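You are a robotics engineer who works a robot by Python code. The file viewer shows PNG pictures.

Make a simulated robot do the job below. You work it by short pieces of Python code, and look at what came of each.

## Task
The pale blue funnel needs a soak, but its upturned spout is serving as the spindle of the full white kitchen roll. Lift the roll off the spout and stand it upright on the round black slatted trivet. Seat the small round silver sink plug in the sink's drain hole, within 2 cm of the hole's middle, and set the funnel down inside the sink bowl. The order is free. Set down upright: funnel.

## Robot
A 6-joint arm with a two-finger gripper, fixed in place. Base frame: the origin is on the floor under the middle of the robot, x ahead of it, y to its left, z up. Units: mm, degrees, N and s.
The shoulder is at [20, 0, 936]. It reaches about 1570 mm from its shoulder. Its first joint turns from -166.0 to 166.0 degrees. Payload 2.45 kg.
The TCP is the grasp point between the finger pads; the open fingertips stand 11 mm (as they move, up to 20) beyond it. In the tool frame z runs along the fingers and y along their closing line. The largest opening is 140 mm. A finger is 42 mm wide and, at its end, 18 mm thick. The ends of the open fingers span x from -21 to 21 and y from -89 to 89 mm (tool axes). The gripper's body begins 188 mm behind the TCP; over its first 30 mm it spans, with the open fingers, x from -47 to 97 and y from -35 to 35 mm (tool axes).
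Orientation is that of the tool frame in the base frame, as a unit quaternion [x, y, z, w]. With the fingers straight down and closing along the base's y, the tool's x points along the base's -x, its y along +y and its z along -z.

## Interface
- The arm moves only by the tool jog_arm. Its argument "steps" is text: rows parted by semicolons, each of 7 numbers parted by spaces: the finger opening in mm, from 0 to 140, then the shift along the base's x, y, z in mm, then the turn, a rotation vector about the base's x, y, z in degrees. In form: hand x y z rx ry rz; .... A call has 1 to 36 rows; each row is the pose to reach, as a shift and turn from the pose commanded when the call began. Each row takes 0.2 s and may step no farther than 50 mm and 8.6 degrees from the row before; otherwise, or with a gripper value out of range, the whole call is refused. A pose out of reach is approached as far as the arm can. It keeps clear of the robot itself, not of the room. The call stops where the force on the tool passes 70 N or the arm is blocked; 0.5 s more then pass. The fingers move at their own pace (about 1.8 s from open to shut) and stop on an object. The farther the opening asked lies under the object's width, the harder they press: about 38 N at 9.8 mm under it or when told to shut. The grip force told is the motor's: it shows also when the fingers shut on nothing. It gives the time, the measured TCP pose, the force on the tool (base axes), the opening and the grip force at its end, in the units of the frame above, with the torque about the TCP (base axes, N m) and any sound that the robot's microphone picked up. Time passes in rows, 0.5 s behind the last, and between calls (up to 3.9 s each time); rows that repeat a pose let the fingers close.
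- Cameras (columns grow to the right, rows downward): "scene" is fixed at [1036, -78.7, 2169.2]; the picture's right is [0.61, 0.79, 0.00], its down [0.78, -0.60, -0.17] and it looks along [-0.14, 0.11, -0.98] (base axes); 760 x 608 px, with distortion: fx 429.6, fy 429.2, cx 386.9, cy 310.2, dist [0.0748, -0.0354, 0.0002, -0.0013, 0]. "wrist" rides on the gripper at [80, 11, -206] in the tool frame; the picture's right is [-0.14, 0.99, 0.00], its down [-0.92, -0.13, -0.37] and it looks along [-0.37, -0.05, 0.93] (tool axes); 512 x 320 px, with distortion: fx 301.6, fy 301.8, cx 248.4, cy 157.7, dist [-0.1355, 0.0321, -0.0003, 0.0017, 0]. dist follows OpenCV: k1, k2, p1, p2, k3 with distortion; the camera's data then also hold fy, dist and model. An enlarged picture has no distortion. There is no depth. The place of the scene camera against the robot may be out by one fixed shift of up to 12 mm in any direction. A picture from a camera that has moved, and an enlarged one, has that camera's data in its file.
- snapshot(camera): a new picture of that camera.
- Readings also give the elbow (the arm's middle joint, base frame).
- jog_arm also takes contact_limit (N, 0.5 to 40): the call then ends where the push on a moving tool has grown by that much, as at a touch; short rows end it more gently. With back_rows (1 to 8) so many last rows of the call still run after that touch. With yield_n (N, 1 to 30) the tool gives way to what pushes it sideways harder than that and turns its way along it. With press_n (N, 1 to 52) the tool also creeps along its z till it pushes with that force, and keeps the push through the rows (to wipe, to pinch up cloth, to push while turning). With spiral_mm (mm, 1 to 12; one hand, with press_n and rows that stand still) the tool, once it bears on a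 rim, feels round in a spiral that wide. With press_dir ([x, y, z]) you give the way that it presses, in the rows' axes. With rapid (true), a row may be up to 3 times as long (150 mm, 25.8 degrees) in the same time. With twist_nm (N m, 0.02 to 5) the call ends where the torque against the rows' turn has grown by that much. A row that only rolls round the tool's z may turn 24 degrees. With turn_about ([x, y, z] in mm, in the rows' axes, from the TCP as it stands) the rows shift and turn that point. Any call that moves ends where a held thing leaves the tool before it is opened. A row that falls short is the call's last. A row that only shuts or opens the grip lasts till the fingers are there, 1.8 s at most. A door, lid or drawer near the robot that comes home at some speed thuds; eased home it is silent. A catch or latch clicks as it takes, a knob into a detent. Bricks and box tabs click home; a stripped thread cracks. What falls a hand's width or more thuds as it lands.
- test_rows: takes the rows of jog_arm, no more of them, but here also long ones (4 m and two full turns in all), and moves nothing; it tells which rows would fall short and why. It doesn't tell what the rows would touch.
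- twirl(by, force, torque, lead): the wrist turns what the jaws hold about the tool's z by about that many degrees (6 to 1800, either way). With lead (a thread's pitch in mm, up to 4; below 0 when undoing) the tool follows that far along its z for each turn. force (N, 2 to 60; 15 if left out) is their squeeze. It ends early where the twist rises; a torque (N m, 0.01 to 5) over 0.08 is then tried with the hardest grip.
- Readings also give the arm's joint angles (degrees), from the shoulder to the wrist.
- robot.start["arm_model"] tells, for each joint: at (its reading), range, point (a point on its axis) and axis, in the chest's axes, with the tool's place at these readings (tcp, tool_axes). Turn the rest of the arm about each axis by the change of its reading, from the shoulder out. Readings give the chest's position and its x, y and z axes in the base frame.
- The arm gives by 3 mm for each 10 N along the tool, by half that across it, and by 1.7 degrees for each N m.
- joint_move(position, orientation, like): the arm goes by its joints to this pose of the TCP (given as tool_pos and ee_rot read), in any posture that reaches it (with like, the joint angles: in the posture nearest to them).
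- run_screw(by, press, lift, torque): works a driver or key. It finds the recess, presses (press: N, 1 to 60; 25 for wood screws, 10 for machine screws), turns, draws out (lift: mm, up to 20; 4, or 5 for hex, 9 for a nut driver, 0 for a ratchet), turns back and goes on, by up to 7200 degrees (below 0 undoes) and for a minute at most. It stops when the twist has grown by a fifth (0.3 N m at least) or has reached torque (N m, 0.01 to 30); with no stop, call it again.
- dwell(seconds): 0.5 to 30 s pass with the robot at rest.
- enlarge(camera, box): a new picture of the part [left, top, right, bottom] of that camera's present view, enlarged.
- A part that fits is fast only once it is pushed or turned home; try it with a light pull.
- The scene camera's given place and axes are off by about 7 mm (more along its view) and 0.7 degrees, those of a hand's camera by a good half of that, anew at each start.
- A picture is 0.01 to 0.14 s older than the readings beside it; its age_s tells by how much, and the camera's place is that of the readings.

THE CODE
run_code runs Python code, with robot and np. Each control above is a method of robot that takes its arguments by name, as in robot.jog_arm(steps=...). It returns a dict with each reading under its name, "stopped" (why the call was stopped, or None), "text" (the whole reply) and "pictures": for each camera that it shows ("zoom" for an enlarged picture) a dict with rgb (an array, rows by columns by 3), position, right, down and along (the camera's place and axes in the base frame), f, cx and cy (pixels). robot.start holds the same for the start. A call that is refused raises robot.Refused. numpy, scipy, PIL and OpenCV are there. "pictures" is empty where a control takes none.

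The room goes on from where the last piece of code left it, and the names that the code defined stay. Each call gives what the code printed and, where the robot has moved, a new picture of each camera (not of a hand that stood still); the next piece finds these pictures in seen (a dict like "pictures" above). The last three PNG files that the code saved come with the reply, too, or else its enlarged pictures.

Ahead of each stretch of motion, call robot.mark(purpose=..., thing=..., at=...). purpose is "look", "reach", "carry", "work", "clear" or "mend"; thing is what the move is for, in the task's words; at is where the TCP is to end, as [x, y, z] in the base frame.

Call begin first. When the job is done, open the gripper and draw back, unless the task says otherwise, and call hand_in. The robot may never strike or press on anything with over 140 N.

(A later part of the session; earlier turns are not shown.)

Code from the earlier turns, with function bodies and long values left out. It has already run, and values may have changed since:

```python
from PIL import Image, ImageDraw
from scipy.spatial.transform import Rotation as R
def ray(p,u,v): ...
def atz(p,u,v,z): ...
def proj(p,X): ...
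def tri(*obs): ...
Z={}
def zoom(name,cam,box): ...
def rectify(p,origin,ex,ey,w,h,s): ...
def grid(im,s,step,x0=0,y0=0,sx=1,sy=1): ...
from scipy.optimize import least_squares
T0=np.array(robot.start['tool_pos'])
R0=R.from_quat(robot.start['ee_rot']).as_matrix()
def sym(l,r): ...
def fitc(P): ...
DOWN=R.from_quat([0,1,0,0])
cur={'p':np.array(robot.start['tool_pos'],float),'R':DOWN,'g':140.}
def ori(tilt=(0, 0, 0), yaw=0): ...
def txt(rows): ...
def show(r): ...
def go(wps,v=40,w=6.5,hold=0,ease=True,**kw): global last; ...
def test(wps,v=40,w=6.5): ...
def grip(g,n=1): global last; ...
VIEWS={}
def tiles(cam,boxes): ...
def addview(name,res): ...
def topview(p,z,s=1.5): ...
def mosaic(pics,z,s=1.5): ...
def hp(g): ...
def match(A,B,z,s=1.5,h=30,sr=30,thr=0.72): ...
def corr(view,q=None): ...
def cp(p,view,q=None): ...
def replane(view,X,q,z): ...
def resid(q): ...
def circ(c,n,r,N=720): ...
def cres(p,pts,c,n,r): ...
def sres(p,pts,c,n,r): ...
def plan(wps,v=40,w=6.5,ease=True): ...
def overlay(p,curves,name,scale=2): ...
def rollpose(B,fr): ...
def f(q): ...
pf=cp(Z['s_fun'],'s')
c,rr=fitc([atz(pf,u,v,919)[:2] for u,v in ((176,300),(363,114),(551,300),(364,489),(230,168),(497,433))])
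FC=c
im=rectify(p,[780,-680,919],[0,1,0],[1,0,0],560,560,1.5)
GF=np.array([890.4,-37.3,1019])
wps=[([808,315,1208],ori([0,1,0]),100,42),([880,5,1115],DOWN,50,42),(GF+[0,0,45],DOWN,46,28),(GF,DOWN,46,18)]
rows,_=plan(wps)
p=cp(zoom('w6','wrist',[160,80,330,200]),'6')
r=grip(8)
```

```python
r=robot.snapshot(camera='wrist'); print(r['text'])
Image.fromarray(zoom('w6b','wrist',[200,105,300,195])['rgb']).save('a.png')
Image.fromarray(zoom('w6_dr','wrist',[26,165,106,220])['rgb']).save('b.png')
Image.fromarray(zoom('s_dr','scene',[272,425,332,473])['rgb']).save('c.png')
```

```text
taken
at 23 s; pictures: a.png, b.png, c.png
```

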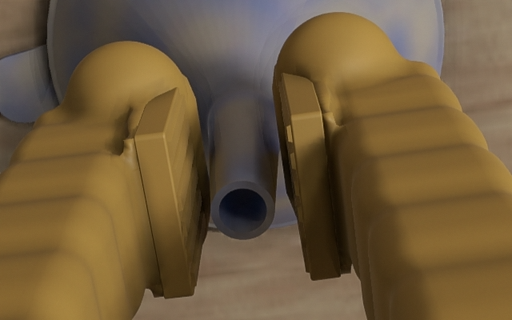

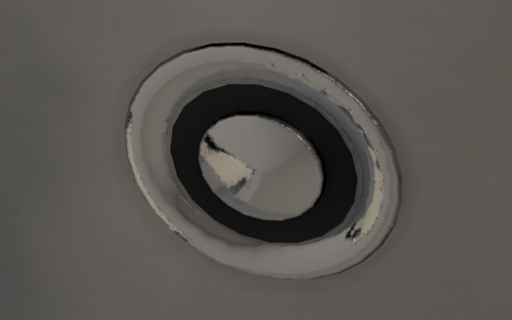

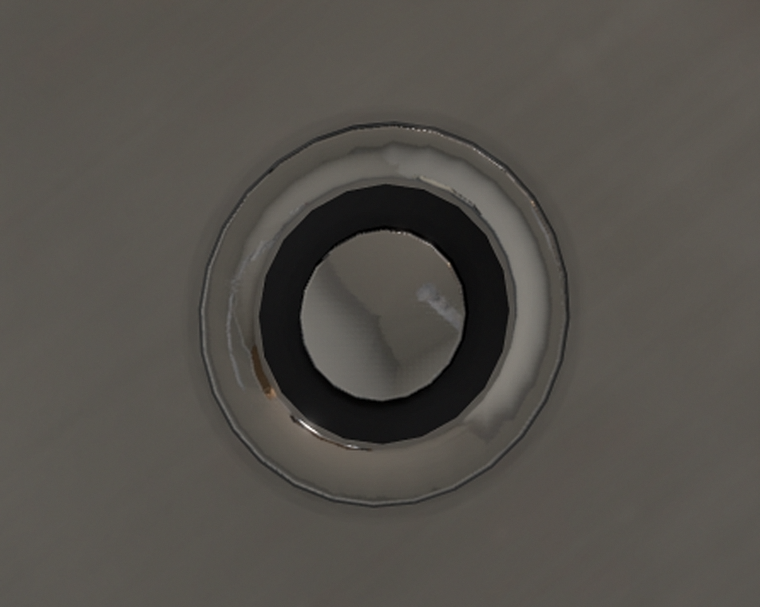

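```python
a=cp(Z['w6_dr'],'6'); b=cp(Z['s_dr'],'s')
def fitring(obs,x0):
    s=least_squares(lambda q:np.concatenate([cres(p,pts,q[:3],[0,0,1],q[3]) for p,pts in obs]),x0); print(s.x,abs(s.fun).max()); return s.x
fl=fitring([(a,[(125,135),(222,42),(402,185),(300,279),(175,234),(340,85)]),(b,[(199,320),(390,122),(572,305),(380,507)])],[1033,-409,747,46])
bl=fitring([(a,[(170,145),(238,83),(357,178),(285,243)]),(b,[(259,318),(387,184),(510,308),(382,444)])],[1033,-409,747,31])
cd=fitring([(a,[(198,152),(245,114),(324,178),(277,220)]),(b,[(300,318),(385,229),(466,312),(382,402)])],[1033,-409,747,20])
```

```text
[1033.2 -409.5  745.3   46.1] 1.1711270993749707
[1033.2 -409.7  744.5   31.2] 0.7851686228295449
[1033.4 -409.9  746.2   20.7] 0.8306416995023049
at 23 s; pictures: none, as the robot has not moved
```

```python
PF=np.array([925,-288,845.6])
wps=[([892,-50,1055],DOWN,8,22),([908,-170,1075],DOWN,8,38),([923,-278,1035],DOWN,8,36),([925,-288,950],DOWN,8,36),(PF+[0,0,14],DOWN,8,30)]
rows,_=plan(wps); print(np.c_[rows[:,1:4]+cur['p']])
robot.mark(purpose='carry',thing='funnel',at=PF.round().tolist())
r=go(wps)
addview('7',r)
p=cp(zoom('w7','wrist',[150,40,340,200]),'7'); t=np.array(r['tool_pos'])
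overlay(p,[circ(t+[-.7,.3,-99.6],[0,0,1],58),circ(t+[-.7,.3,19.4],[0,0,1],6.1)],'o.png')
```

```text
[[ 890.5  -37.9 1027.4]
 [ 891.   -42.4 1043.5]
 [ 893.4  -60.9 1060.4]
 [ 898.1  -96.  1068.4]
 [ 902.8 -131.7 1072.9]
 [ 907.7 -167.6 1075. ]
 [ 912.3 -201.6 1071.6]
 [ 916.8 -234.5 1062.9]
 [ 921.1 -265.3 1048.4]
 [ 923.7 -281.8 1020. ]
 [ 924.6 -286.2  985.9]
 [ 925.  -288.   951.6]
 [ 925.  -288.   922.7]
 [ 925.  -288.   894. ]
 [ 925.  -288.   871.1]
 [ 925.  -288.   859.6]]
{'stopped': None, 'time': 27.0, 'tool_pos': [924.8, -288.1, 858.7], 'ee_rot': [-0.002, 1.0, -0.002, 0.001], 'force': [0.9, -0.7, -0.2], 'ft_torque': [-0.02, -0.01, -0.01], 'opening': 17.0, 'grasp_force': 30.2, 'joint angles': [17.7, 38.2, 0.0, 86.8, -0.2, 54.9, -17.7], 'elbow': [469.6, -142.1, 1455.4]}
  > joints allow a turn about the tool's z of: [190.0, -150.0]
at 27 s; pictures: scene, wrist, o.png
```

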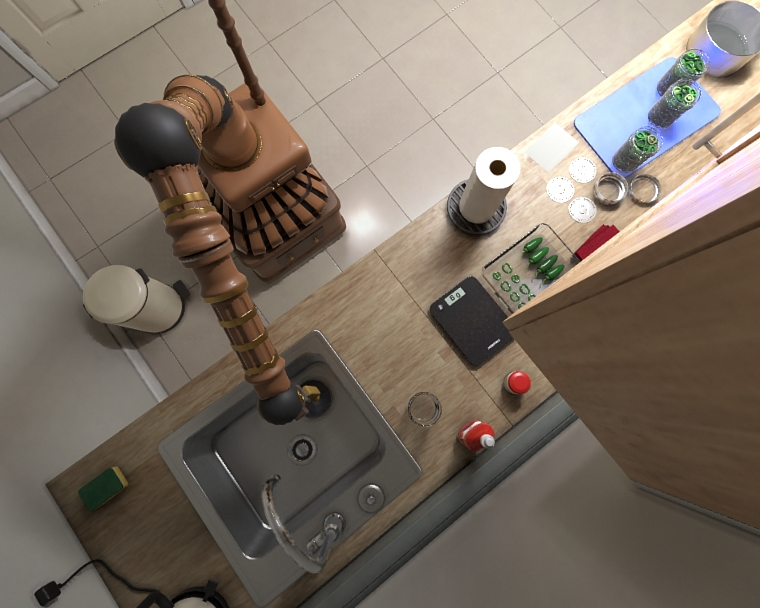

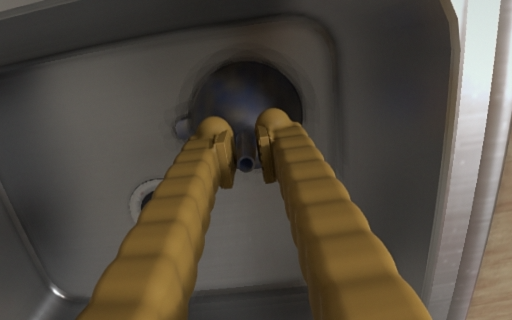

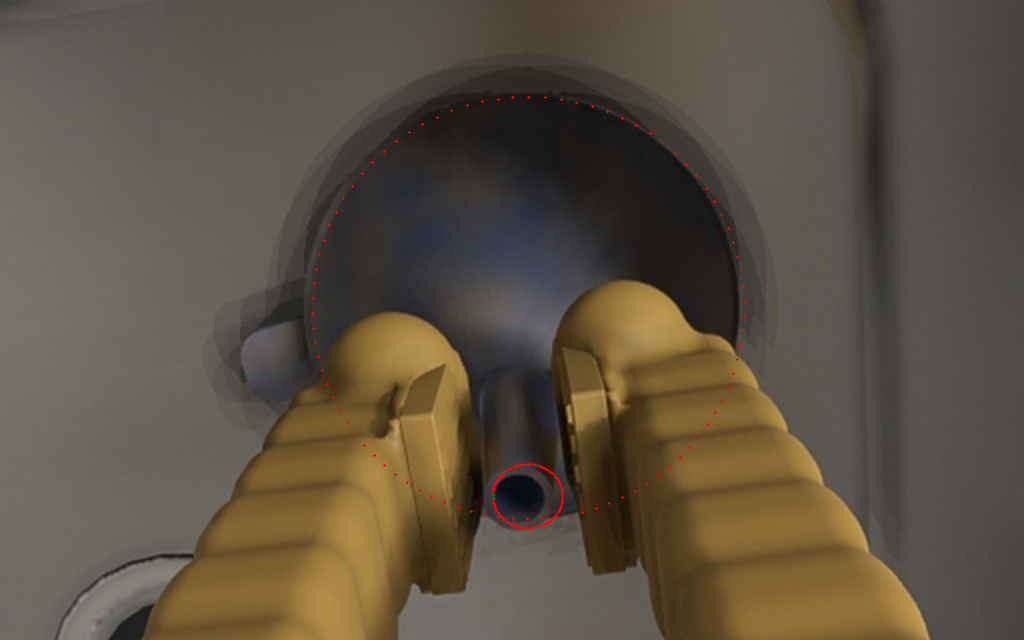

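```python
robot.mark(purpose='carry',thing='funnel',at=PF.round().tolist())
r=go([(PF+[0,0,-7],DOWN,8,3.5)],ease=False,contact_limit=3)
Image.fromarray(zoom('s_plug','scene',[345,475,397,517])['rgb']).save('a.png')
```

```text
{'stopped': "stopped in row 5: the force on the tool changed by as much as was asked; the commanded pose now lies on the row's line, as far along as the tool got", 'time': 28.4, 'tool_pos': [923.6, -289.9, 849.3], 'ee_rot': [-0.001, 1.0, -0.002, 0.001], 'force': [0.3, -0.9, 1.1], 'ft_torque': [-0.02, -0.06, 0.01], 'opening': 17.0, 'grasp_force': 29.2, 'joint angles': [17.7, 38.7, 0.0, 87.2, -0.2, 54.0, -17.8], 'elbow': [471.5, -147.7, 1451.6]}
  > joints allow a turn about the tool's z of: [190.0, -150.0]
  > stopped in row 5: the force on the tool changed by as much as was asked; the commanded pose now lies on the row's line, as far along as the tool got
at 28 s; pictures: scene, wrist, a.png
```

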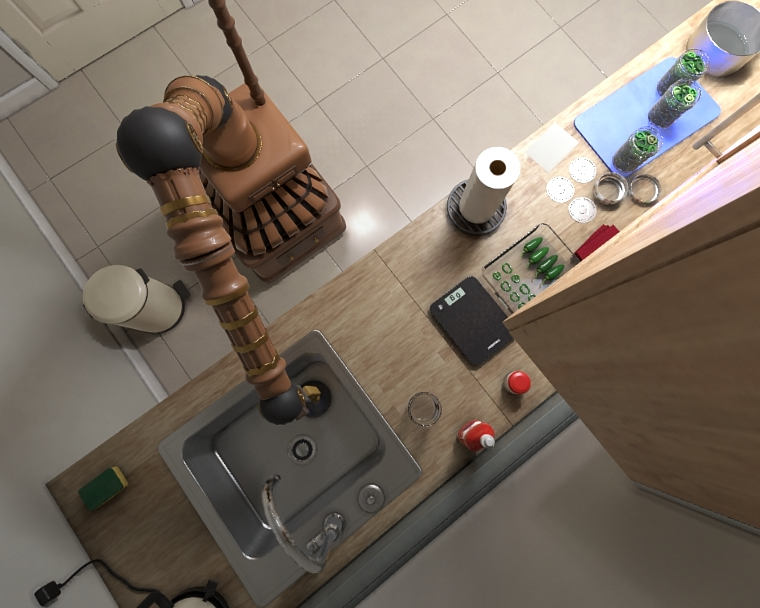

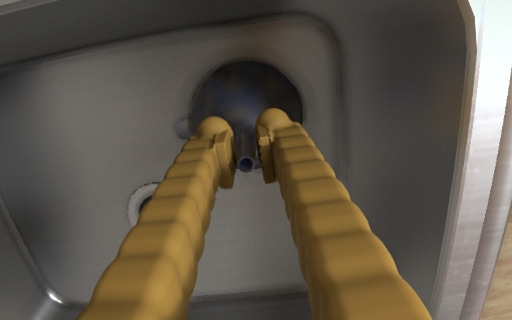

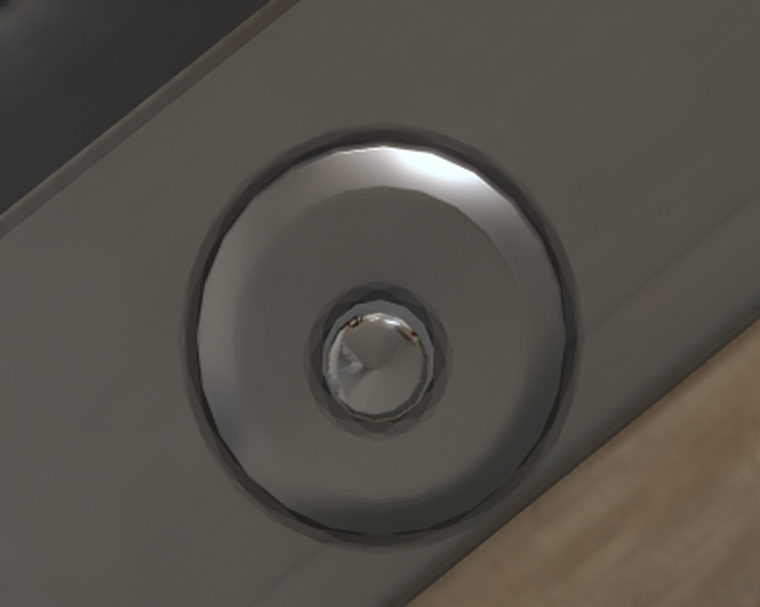

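```python
def best(view,X):
    out=None
    for p in VIEWS[view]['pics']:
        q=cp(p,view); u,v=proj(q,X)[0]; h,w=p['rgb'].shape[:2]; m=min(u,v,w-u,h-v)
        if out is None or m>out[0]: out=(m,q,u,v)
    return out
def crop(q,u,v,h=60,s=6):
    u0=int(u-h); v0=int(v-h)
    im=Image.fromarray(q['rgb']).crop((u0,v0,u0+2*h,v0+2*h)).resize((2*h*s,2*h*s),Image.BICUBIC)
    n=dict(q); n['rgb']=np.array(im); n['f']=q['f']*s; n['cx']=(q['cx']-u0+.5)*s-.5; n['cy']=(q['cy']-v0+.5)*s-.5
    return n
CR={}
for vw in ('1','3'):
    m,q,u,v=best(vw,[1250,-293,930]); print(vw,m); CR[vw]=crop(q,u,v)
Image.fromarray(np.hstack([CR['1']['rgb'],CR['3']['rgb']])).save('a.png')
ims=[]
for vw in ('1','3'):
    m,q,u,v=best(vw,[1045,-408,1150]); print(vw,m,u,v); CR['t'+vw]=q; ims.append(q['rgb'])
Image.fromarray(np.hstack(ims)).save('b.png')
```

```text
1 86.32573753201382
3 79.88451537079794
1 113.49462969354295 113.49462969354295 206.48926753582415
3 63.39689540253801 63.39689540253801 127.897704822734
at 28 s; pictures: a.png, b.png
```

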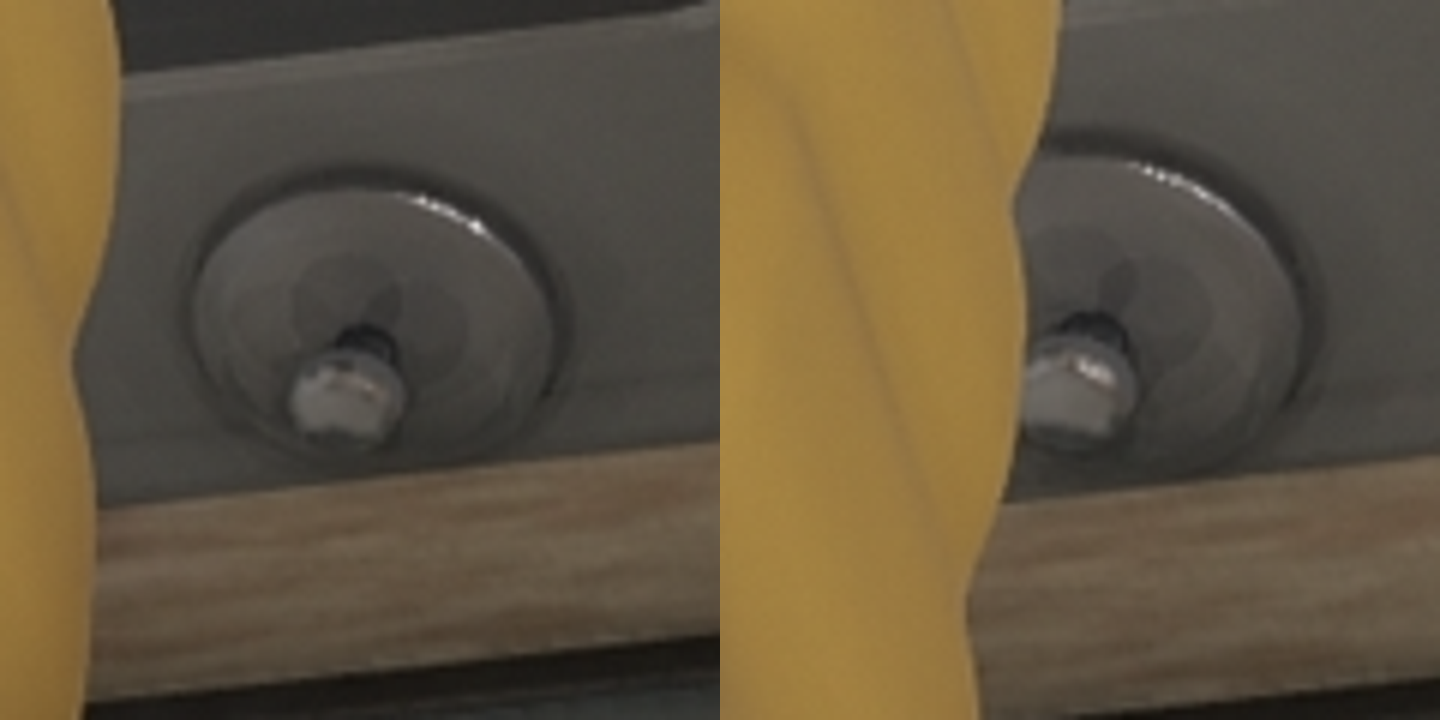

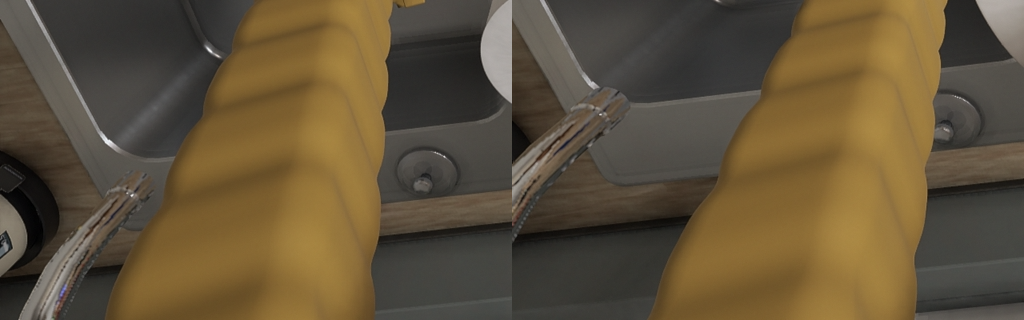

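```python
sp=cp(Z['s_plug'],'s')
print('knob top',tri((sp,378,367),(CR['1'],342,407)))
print('knob top3',tri((sp,378,367),(CR['3'],1072-720,405)))
dk=fitring([(sp,[(197,345),(385,146),(566,340),(380,535)]),(CR['1'],[(195,305),(345,186),(556,340),(260,210),(490,238)])],[1250,-293,922,34])
print('stem base',tri((sp,381,345),(CR['1'],367,347)))
print('knob r',55.5*np.linalg.norm(np.array([1250,-293,940])-sp['position'])/sp['f'])
st=cp(Z['s_tap'],'s')
print('outlet',tri((st,180,100),(CR['t1'],139,185)),tri((st,180,100),(CR['t3'],614-512,103)))
for z in (1130,1160,1190,1220,1250,1280):
    print(z)
for u,v in ((180,100),(150,120),(133,150),(135,200),(160,290),(220,400),(300,490),(390,535),(420,480),(450,380),(478,322)):
    o,d=ray(st,u,v); print((u,v),o+d*(-409-o[1])/d[1])
```

```text
knob top (array([1248. , -293. ,  942.6]), [0.4, 0.4])
knob top3 (array([1248.8, -292.3,  940.7]), [0.7, 0.7])
[1248.  -292.7  923.6   34.1] 1.1011514038626586
stem base (array([1248. , -292.7,  927.7]), [0.3, 0.3])
knob r 11.074563227929104
outlet (array([1046.9, -405.1, 1127.8]), [0.0, 0.0]) (array([1047.6, -406. , 1123.2]), [0.7, 0.7])
1130
1160
1190
1220
1250
1280
(180, 100) [1047.2 -409.  1115.1]
(150, 120) [1045.2 -409.  1163.7]
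(133, 150) [1050.1 -409.  1201.7]
(135, 200) [1065.5 -409.  1231.7]
(160, 290) [1097. -409. 1263.]
(220, 400) [1141.8 -409.  1274.3]
(300, 490) [1188.5 -409.  1257.6]
(390, 535) [1233.6 -409.  1203.8]
(420, 480) [1238.2 -409.  1135.2]
(450, 380) [1235.  -409.  1014.6]
(478, 322) [1239.  -409.   912.7]
at 28 s; pictures: none, as the robot has not moved
```

```python
sh=cp(Z['s_hand'],'s')
al=np.radians(17)
ez=R0@np.array([0,np.sin(al),np.cos(al)]); ex=R0@np.array([1,0,0]); c0=T0+R0@np.array([0,70.5,-10])
im=rectify(sh,c0-ex*50-ez*50,ex,ez,100,100,8); grid(im,8,10,-50,-50).save('a.png')
Image.fromarray(sh['rgb']).crop((410,210,580,380)).resize((850,850),Image.BICUBIC).save('b.png')
sh=cp(Z['s_sink2'],'s')
Image.fromarray(zoom('s_w','scene',[230,350,350,446])['rgb']).save('c.png')
p=cp(Z['s_w'],'s'); print(proj(p,[923.6,-289.9,849.3+320]),p['f']/((np.array([923.6,-289.9,1169.3])-p['position'])@p['along']))
```

```text
[[335.2 337.2]] 2.7935337512035505
at 28 s; pictures: a.png, b.png, c.png
```

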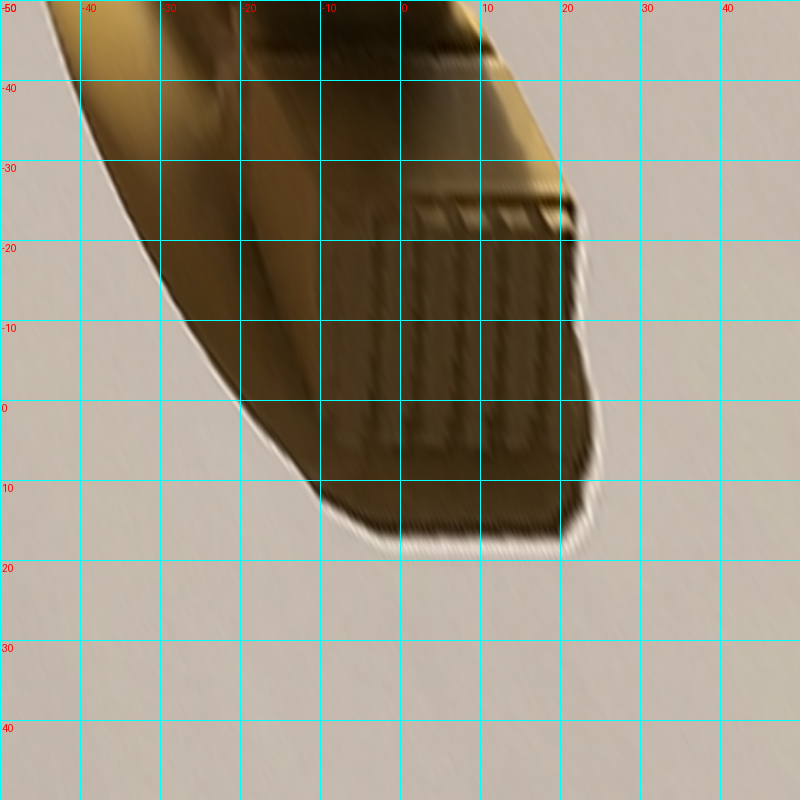

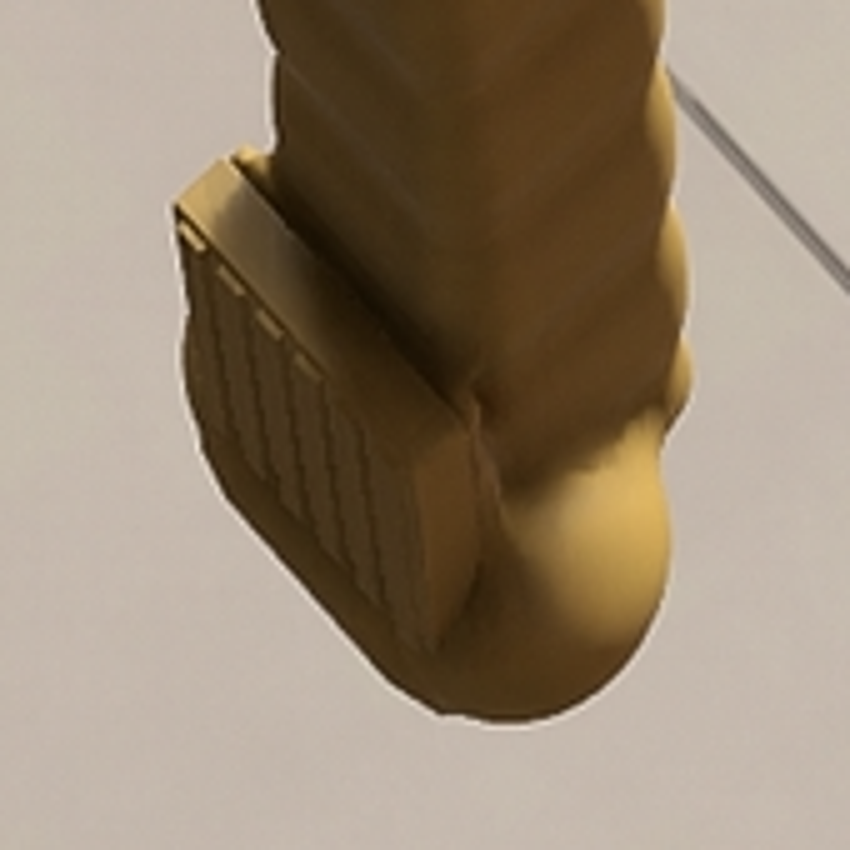

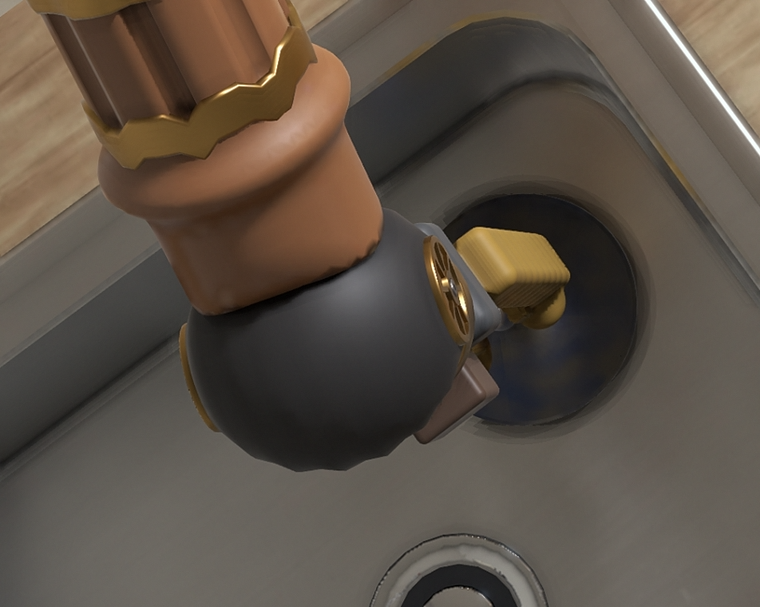

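```python
TH=17; Rk=ori([0,-TH,0]); print(Rk.apply([0,0,1]),Rk.apply([1,0,0]))
KN=np.array([1248,-292.8,937.0])
GK=KN-Rk.apply([6,0,13.2]); print(GK)
p0=cur['p'].copy()
wps=[(p0+[0,0,50],DOWN,40,24),(p0+[45,0,120],ori([0,-3,0]),40,36),([1130,-292,1010],ori([0,-13,0]),40,42),(GK+[-6,0,32],Rk,40,30)]
rows,end=plan(wps); rows=np.vstack([[[40,0,0,0,0,0,0]],rows]); print(np.c_[rows[:,1:4]+cur['p'],rows[:,5]])
print(robot.test_rows(steps=txt(rows))['text'])
```

```text
[ 0.3  0.  -1. ] [-1.   0.  -0.3]
[1249.9 -292.8  951.4]
[[ 923.6 -289.9  849.3    0. ]
 [ 923.6 -289.9  858.2    0.1]
 [ 923.6 -289.9  876.     0.1]
 [ 923.6 -289.9  898.2    0.1]
 [ 933.6 -289.9  929.    -0.6]
 [ 953.2 -289.9  956.    -1.9]
 [ 981.8 -290.   976.4   -3.8]
 [1018.2 -290.4  990.1   -6.2]
 [1055.8 -291.  1000.1   -8.7]
 [1094.  -291.6 1007.1  -11. ]
 [1131.9 -292.  1010.   -13. ]
 [1159.7 -292.3 1008.9  -14.2]
 [1187.2 -292.5 1005.1  -15.3]
 [1214.  -292.7  998.   -16.2]
 [1234.3 -292.8  989.   -16.7]
 [1243.9 -292.8  983.4  -16.9]]
every row is in reach
at 28 s; pictures: scene, wrist
```

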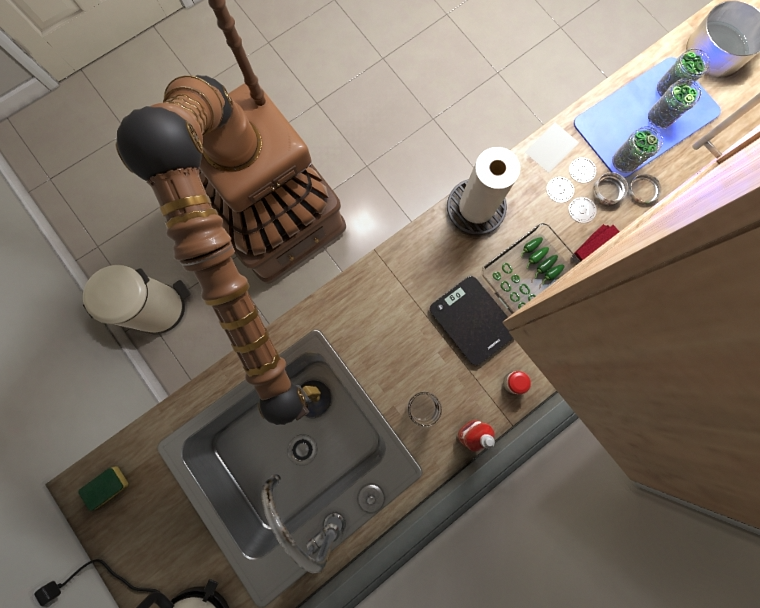

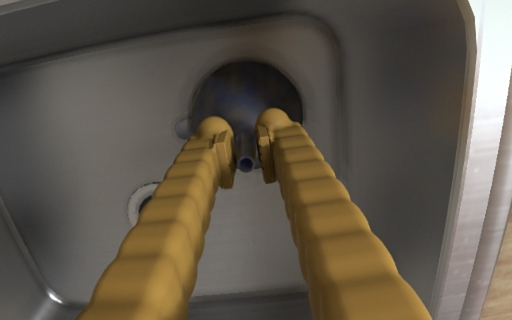

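```python
robot.mark(purpose='clear',thing='funnel',at=(p0+[0,0,50]).round().tolist())
r=grip(40)
robot.mark(purpose='reach',thing='sink plug',at=GK.round().tolist())
r=go(wps)
addview('8',r)
p=cp(zoom('w8','wrist',[190,80,310,180]),'8')
overlay(p,[circ([1248,-292.8,923.6],[0,0,1],34.1),circ([1248,-292.8,940.5],[0,0,1],10.5)],'o.png')
```

```text
{'stopped': None, 'time': 29.4, 'tool_pos': [923.8, -289.8, 849.8], 'ee_rot': [-0.001, 1.0, -0.002, 0.001], 'force': [1.1, -0.5, -0.6], 'ft_torque': [0.01, 0.0, -0.01], 'opening': 40.5, 'grasp_force': 0.1, 'joint angles': [17.7, 38.6, 0.0, 87.3, -0.2, 54.0, -17.7], 'elbow': [473.3, -146.5, 1453.0]}
  > mean force: [-0.01, 0.01, 0.51]
  > joints allow a turn about the tool's z of: [190.0, -150.0]
{'stopped': None, 'time': 32.9, 'tool_pos': [1244.5, -292.0, 982.6], 'ee_rot': [0.002, 0.99, 0.003, 0.144], 'force': [0.0, 0.0, -0.1], 'ft_torque': [0.02, 0.0, 0.02], 'opening': 40.5, 'grasp_force': 0.0, 'joint angles': [14.5, 58.0, 0.0, 34.7, 4.5, 71.3, -15.1], 'elbow': [620.2, -157.6, 1265.6]}
  > joints allow a turn about the tool's z of: [180.0, -150.0]
at 33 s; pictures: scene, wrist, o.png
```

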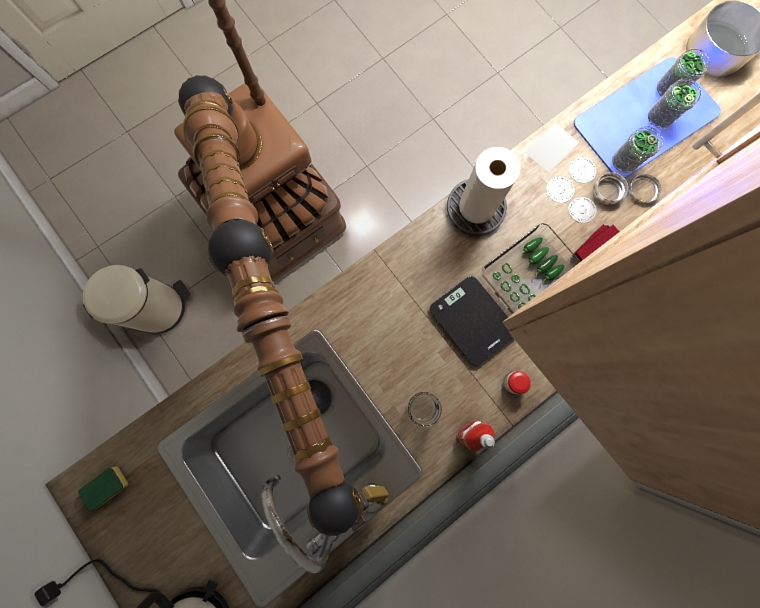

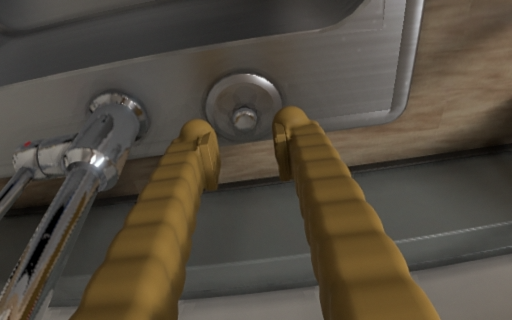

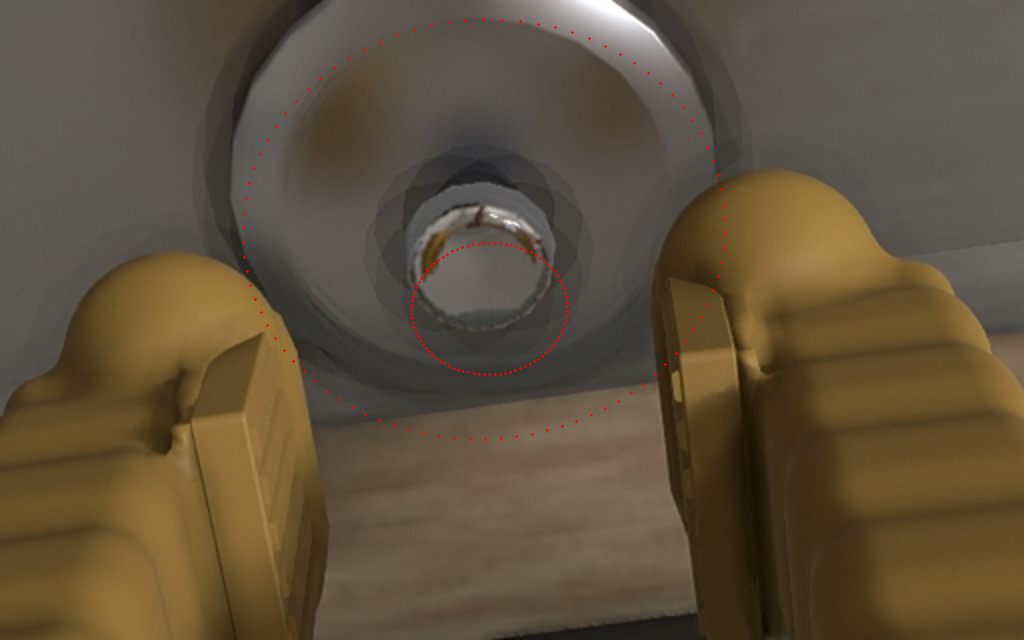

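```python
p=cp(zoom('w8','wrist',[185,65,305,150]),'8')
Image.fromarray(p['rgb']).resize((1024,640),Image.BICUBIC).save('a.png')
im=rectify(cp(VIEWS['8']['base'],'8'),[1130,-480,919],[0,1,0],[1,0,0],380,240,2.5); a=np.array(grid(im,2.5,20,-480,1130))
im=rectify(cp(Z['s_sink2'],'s'),[1130,-480,919],[0,1,0],[1,0,0],380,240,2.5); b=np.array(grid(im,2.5,20,-480,1130))
Image.fromarray(np.vstack([a,b])).save('b.png')
print(VIEWS['8']['base'],)
```

```text
{'position': array([1108. , -282.3, 1157.3]), 'right': array([0.1, 1. , 0. ]), 'down': array([ 0.8, -0.1,  0.6]), 'along': array([ 0.6, -0.1, -0.8]), 'f': 301.6, 'cx': 248.4, 'cy': 157.7, 'fy': 301.8, 'dist': array([-0.1,  0. , -0. ,  0. ,  0. ]), 'model': 'radial', 'age_s': 0.026, 'rgb': array([[[ 64,  63,  63],
        [ 65,  64,  63],
        [ 66,  65,  64],
        ...,
        [108,  92,  74],
        [109,  93,  75],
        [110,  94,  75]],

       [[ 65,  65,  63],
        [ 65,  65,  64],
        [ 65,  64,  63],
        ...,
        [109,  92,  76],
        [110,  93,  75],
        [110,  92,  74]],

       [[ 65,  65,  63],
        [ 65,  64,  63],
        [ 65,  65,  64],
        ...,
        [108,  92,  75],
        [109,  92,  75],
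        [110,  93,  76]],

       ...,

       [[157, 150, 140],
        [147, 140, 130],
        [139, 131, 121],
        ...,
        [124, 115, 105],
        [123, 113, 104],
        [123, 113, 104]],

       [[151, 144, 134],
        [137, 130, 120],
        [136, 128, 117],
        ...,
        [123, 115, 105],
        [123, 115, 105],
        [123, 114, 104]],

       [[145, 139, 128],
        [131, 124, 113],
        [136, 129, 118],
        ...,
        [123, 115, 106],
        [122, 114, 105],
        [122, 114, 104]]], shape=(320, 512, 3), dtype=uint8)}
at 33 s; pictures: a.png, b.png
```

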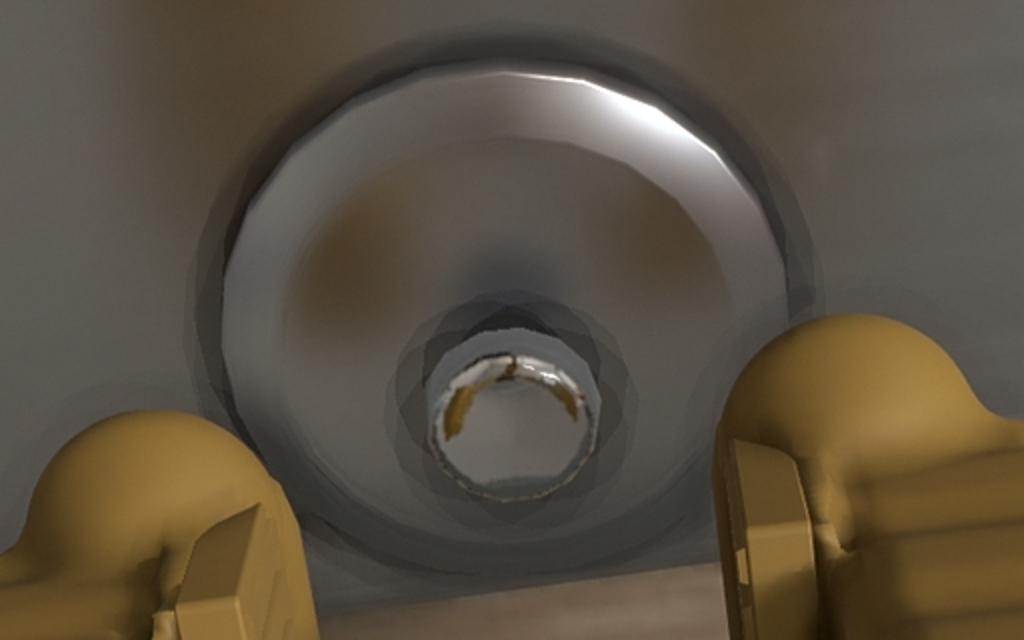

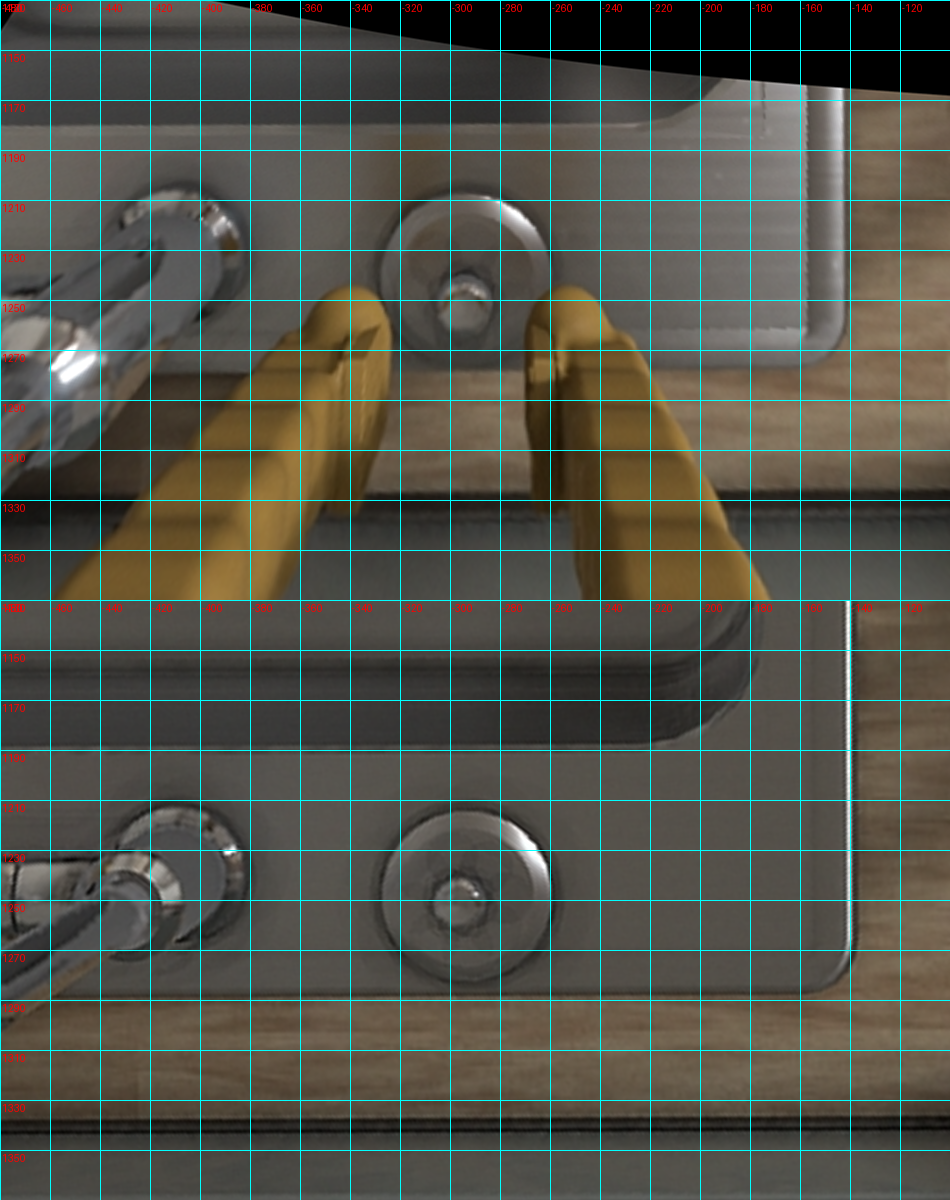

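```python
np.set_printoptions(precision=3,suppress=True)
n=robot.snapshot(camera='wrist')['pictures']['wrist']; o=VIEWS['8']['base']
for q in (o,n,Z['w8'],VIEWS['8']['pics'][0]): print(q['position'],q['along'],q['down'],q['age_s'])
print(np.abs(n['rgb'].astype(int)-o['rgb']).mean())
V=VIEWS['8']; print(V['tcp'],V['R'].inv().apply(o['position']-V['tcp']),V['R'].inv().apply(o['along']))
for k in '01234567':
    V=VIEWS[k]; print(k,V['R'].inv().apply(V['base']['position']-V['tcp']),V['R'].inv().apply(V['base']['along']))
np.set_printoptions(precision=1,suppress=True)
p=cp(zoom('s8','scene',[290,460,400,548]),'s'); V=VIEWS['8']
wc=V['tcp']+V['R'].apply([0,0,-320]); d=wc-p['position']
overlay(p,[circ(wc,d,50),circ(wc,d,1),circ([1248,-292.8,923.6],[0,0,1],34.1),V['tcp']+V['R'].apply([[x,y,z] for x in (-21,21) for y in (20,38) for z in np.linspace(-10,20,10)])],'a.png',1)
```

```text
[1108.  -282.3 1157.3] [ 0.615 -0.051 -0.787] [ 0.777 -0.133  0.615] 0.026
[1108.  -282.3 1157.3] [ 0.615 -0.051 -0.787] [ 0.777 -0.133  0.615] 0.026
[1108.  -282.3 1157.3] [ 0.615 -0.051 -0.787] [ 0.777 -0.133  0.615] 0.026
[1108.  -282.3 1157.3] [ 0.615 -0.051 -0.787] [ 0.777 -0.133  0.615] 0.026
5.585093180338542
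[1244.5 -292.   982.6] [  81.123   10.415 -206.293] [-0.365 -0.054  0.929]
0 [  78.7   11.2 -205.2] [-0.364 -0.051  0.93 ]
1 [  79.117   11.317 -208.22 ] [-0.365 -0.05   0.929]
2 [  78.888    9.621 -207.791] [-0.362 -0.052  0.931]
3 [  81.79    12.163 -207.137] [-0.368 -0.051  0.929]
4 [  80.81    11.317 -207.798] [-0.366 -0.052  0.929]
5 [  81.283   12.215 -206.685] [-0.365 -0.048  0.93 ]
6 [  80.837   11.492 -208.109] [-0.362 -0.051  0.931]
7 [  80.843    9.993 -207.903] [-0.364 -0.05   0.93 ]
at 33 s; pictures: a.png
```

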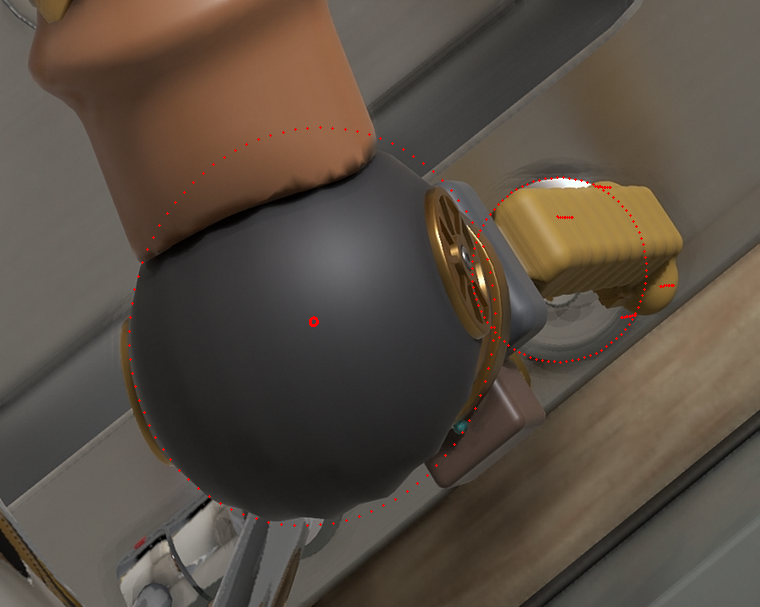

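```python
p=cp(Z['w8'],'8'); V=VIEWS['8']
h=lambda L:[((u+.5)/2-.5,(v+.5)/2-.5) for u,v in L]
rim=h([(222,335),(224,280),(248,208),(291,147),(352,99),(424,69),(500,59),(588,68),(660,100),(720,145),(762,200),(786,262),(232,392)])
nn=R.from_euler('y',1.2,degrees=True).apply([0,0,1])
s=least_squares(lambda q:cres(p,rim,q,nn,34.2),[1242,-293,922]); print(s.x,s.fun); DC=s.x
kt=h([(431,430),(597,425),(515,501),(513,354)]); kb=h([(426,405),(600,402),(513,327)])
s=least_squares(lambda q:np.r_[cres(p,kt,DC+nn*q[0],nn,q[1]),cres(p,kb,DC+nn*q[2],nn,q[3])],[17,10,12,10]); print(s.x,s.fun)
s2=least_squares(lambda q:cres(p,h([(286,325),(500,137),(730,300),(640,180),(370,182)]),DC+nn*q[0],nn,q[1]),[4,27]); print(s2.x,s2.fun)
print('in tool',V['R'].inv().apply(DC-V['tcp']))
# mid-point of finger tips in the tool frame
for uv in ((272,480),(716,440),(245,598),(751,525)):
    o,d=ray(p,*h([uv])[0]); o=V['R'].inv().apply(o-V['tcp']); d=V['R'].inv().apply(d); print(uv,o+d*(17.5-o[0])/d[0])
```

```text
[1240.1 -293.2  919.7] [-0.1 -0.2 -0.2  0.   0.1  0.2  0.   0.1 -0.2 -0.2 -0.   0.1  0.3]
[22.1  9.6 16.6 10. ] [-0.4 -0.   0.2  0.2 -0.3  0.2  0. ]
[ 4.  26.6] [-0.3  0.3  0.4 -0.4 -0. ]
in tool [22.1 -1.6 59. ]
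(272, 480) [ 17.5 -26.8  22.3]
(716, 440) [17.5 20.2 15.6]
(245, 598) [ 17.5 -24.9 -16.1]
(751, 525) [ 17.5  21.3 -13.6]
at 33 s; pictures: none, as the robot has not moved
```

```python
GK=np.array([1243.4,-292.8,948.5])
robot.mark(purpose='reach',thing='sink plug',at=GK.round().tolist())
r=go([(GK,Rk,34,5)],ease=False,contact_limit=3)
addview('9',r)
p=cp(zoom('w9','wrist',[185,85,305,185]),'9')
Image.fromarray(p['rgb']).resize((1024,640),Image.BICUBIC).save('a.png')
```

```text
{'stopped': None, 'time': 35.2, 'tool_pos': [1244.3, -292.0, 947.1], 'ee_rot': [0.002, 0.989, 0.001, 0.146], 'force': [-0.4, 0.1, -0.1], 'ft_torque': [-0.02, -0.02, 0.01], 'opening': 34.2, 'grasp_force': 0.0, 'joint angles': [14.5, 57.5, 0.0, 39.3, 4.6, 67.0, -15.5], 'elbow': [618.9, -153.8, 1271.3]}
  > joints allow a turn about the tool's z of: [180.0, -150.0]
at 35 s; pictures: scene, wrist, a.png
```

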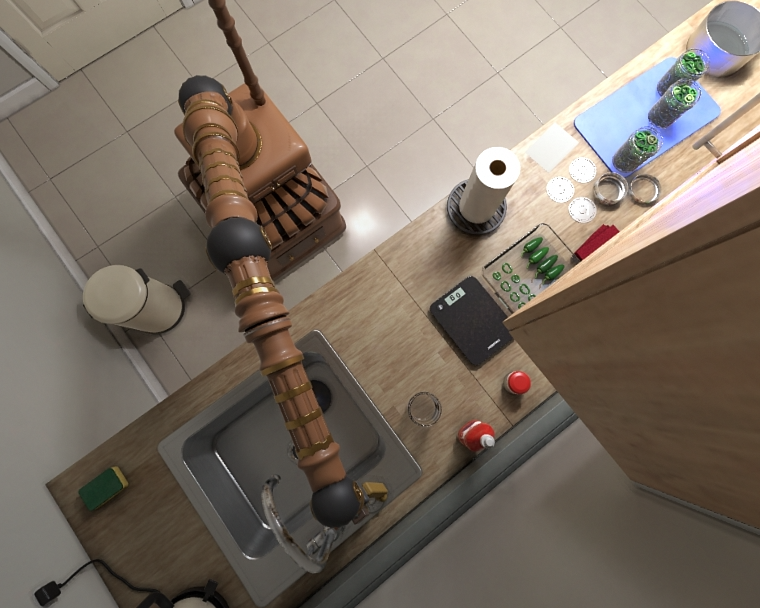

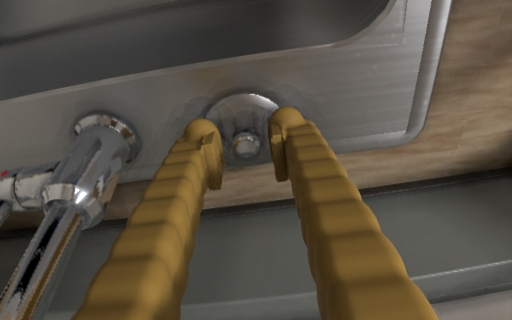

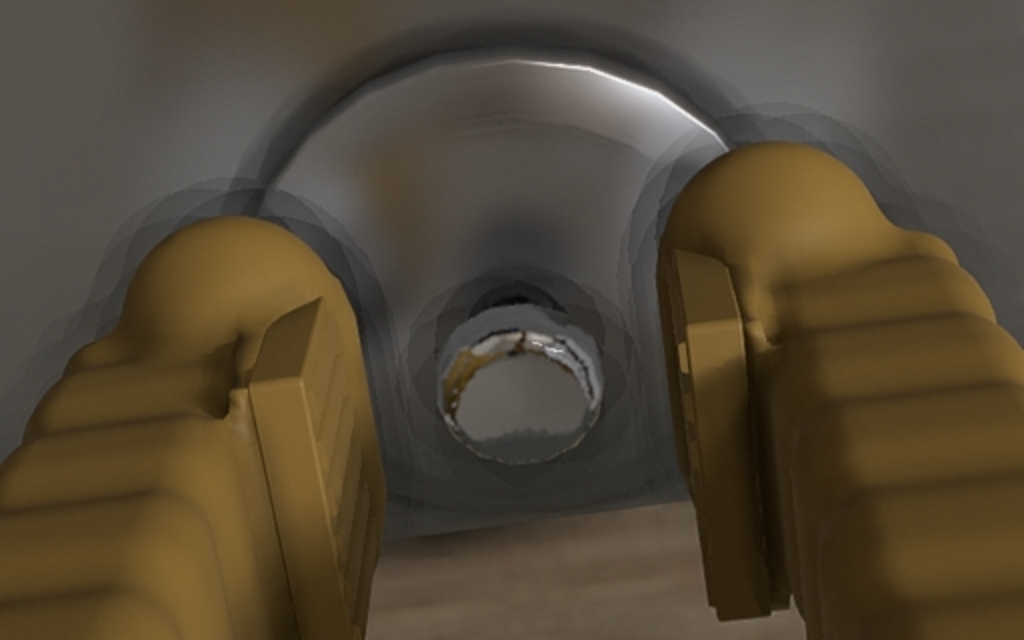

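```python
p9=cp(Z['w9'],'9'); V9=VIEWS['9']
rim9=h([(265,190),(312,130),(372,86),(440,58),(515,50),(590,60),(665,92),(722,135)])
kt9=h([(441,400),(602,398),(522,464),(520,330)]); kb9=h([(438,380),(605,378),(520,305)])
def f(q):
    D=q[:3]; D9=D+q[7:10]
    return np.r_[cres(p,rim,D,nn,34.2),cres(p,kt,D+nn*q[3],nn,q[4]),cres(p,kb,D+nn*q[5],nn,q[6]),cres(p9,rim9,D9,nn,34.2),cres(p9,kt9,D9+nn*q[3],nn,q[4]),cres(p9,kb9,D9+nn*q[5],nn,q[6]),q[7:10]*0.1]
s=least_squares(f,[1240,-293,920,22,10,16,10,0,0,0]); print(s.x,s.fun); D9=s.x[:3]+s.x[7:10]
for hh in (0,4,s.x[5],s.x[3]): print(hh,V9['R'].inv().apply(D9+nn*hh-V9['tcp']))
```

```text
[1237.4 -292.9  933.    21.1    9.8   15.8   10.     4.2    0.8  -10.7] [-0.  -0.4 -0.5 -0.2  0.3  0.5  0.5  0.4 -0.2 -0.4 -0.4 -0.1  1.  -0.7
 -0.3  0.9  0.6 -0.4  0.2  0.2 -0.1 -0.1  0.1  0.4  0.2 -0.1 -0.5 -0.5
 -0.4 -0.3 -0.   0.3 -0.3  0.3 -0.1  0.4  0.1 -1.1]
0 [ 9.7 -0.2 23. ]
4 [ 8.5 -0.2 19.2]
15.803304130713615 [ 4.9 -0.1  8. ]
21.085611471473893 [ 3.2 -0.1  3. ]
at 35 s; pictures: none, as the robot has not moved
```

```python
p=cp(Z['w8'],'8')
s=least_squares(f,[1240,-293,920,22,10,16,10,0,0,0]); print(s.x,abs(s.fun).max()); D9=s.x[:3]+s.x[7:10]
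for hh in (0,4,s.x[5],s.x[3]): print(hh,V9['R'].inv().apply(D9+nn*hh-V9['tcp']))
print(V9['R'].inv().apply(V9['base']['position']-V9['tcp']))
for uv in ((322,297),(676,249),(301,376),(686,324)):
    o,d=ray(p9,*h([uv])[0]); o=V9['R'].inv().apply(o-V9['tcp']); d=V9['R'].inv().apply(d); print(uv,o+d*(17.5-o[0])/d[0])
```

```text
[1240.1 -293.1  919.8   21.9    9.7   16.8   10.1    2.8    0.8   -0.2] 0.48850024185748
0 [ 9.3 -0.3 26. ]
4 [ 8.1 -0.3 22.1]
16.80862339607246 [ 4.1 -0.3 10. ]
21.882828027694973 [ 2.5 -0.2  5.1]
[  80.1   10.9 -207.8]
(322, 297) [ 17.5 -21.8   7.6]
(676, 249) [17.5 20.1  8.3]
(301, 376) [ 17.5 -21.1 -20.6]
(686, 324) [ 17.5  19.1 -19.9]
at 35 s; pictures: none, as the robot has not moved
```

```python
r=grip(13)
addview('10',r)
p10=cp(zoom('w10','wrist',[185,85,305,185]),'10')
Image.fromarray(p10['rgb']).resize((1024,640),Image.BICUBIC).save('a.png')
```

```text
{'stopped': None, 'time': 36.4, 'tool_pos': [1244.5, -292.1, 947.5], 'ee_rot': [0.002, 0.989, 0.001, 0.146], 'force': [0.3, 0.0, 0.0], 'ft_torque': [-0.01, -0.02, -0.01], 'opening': 21.0, 'grasp_force': 22.4, 'joint angles': [14.5, 57.5, 0.0, 39.2, 4.6, 67.0, -15.5], 'elbow': [617.5, -154.7, 1273.4]}
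  > mean force: [-0.11, -0.01, 0.02]
  > joints allow a turn about the tool's z of: [180.0, -150.0]
at 36 s; pictures: scene, wrist, a.png
```

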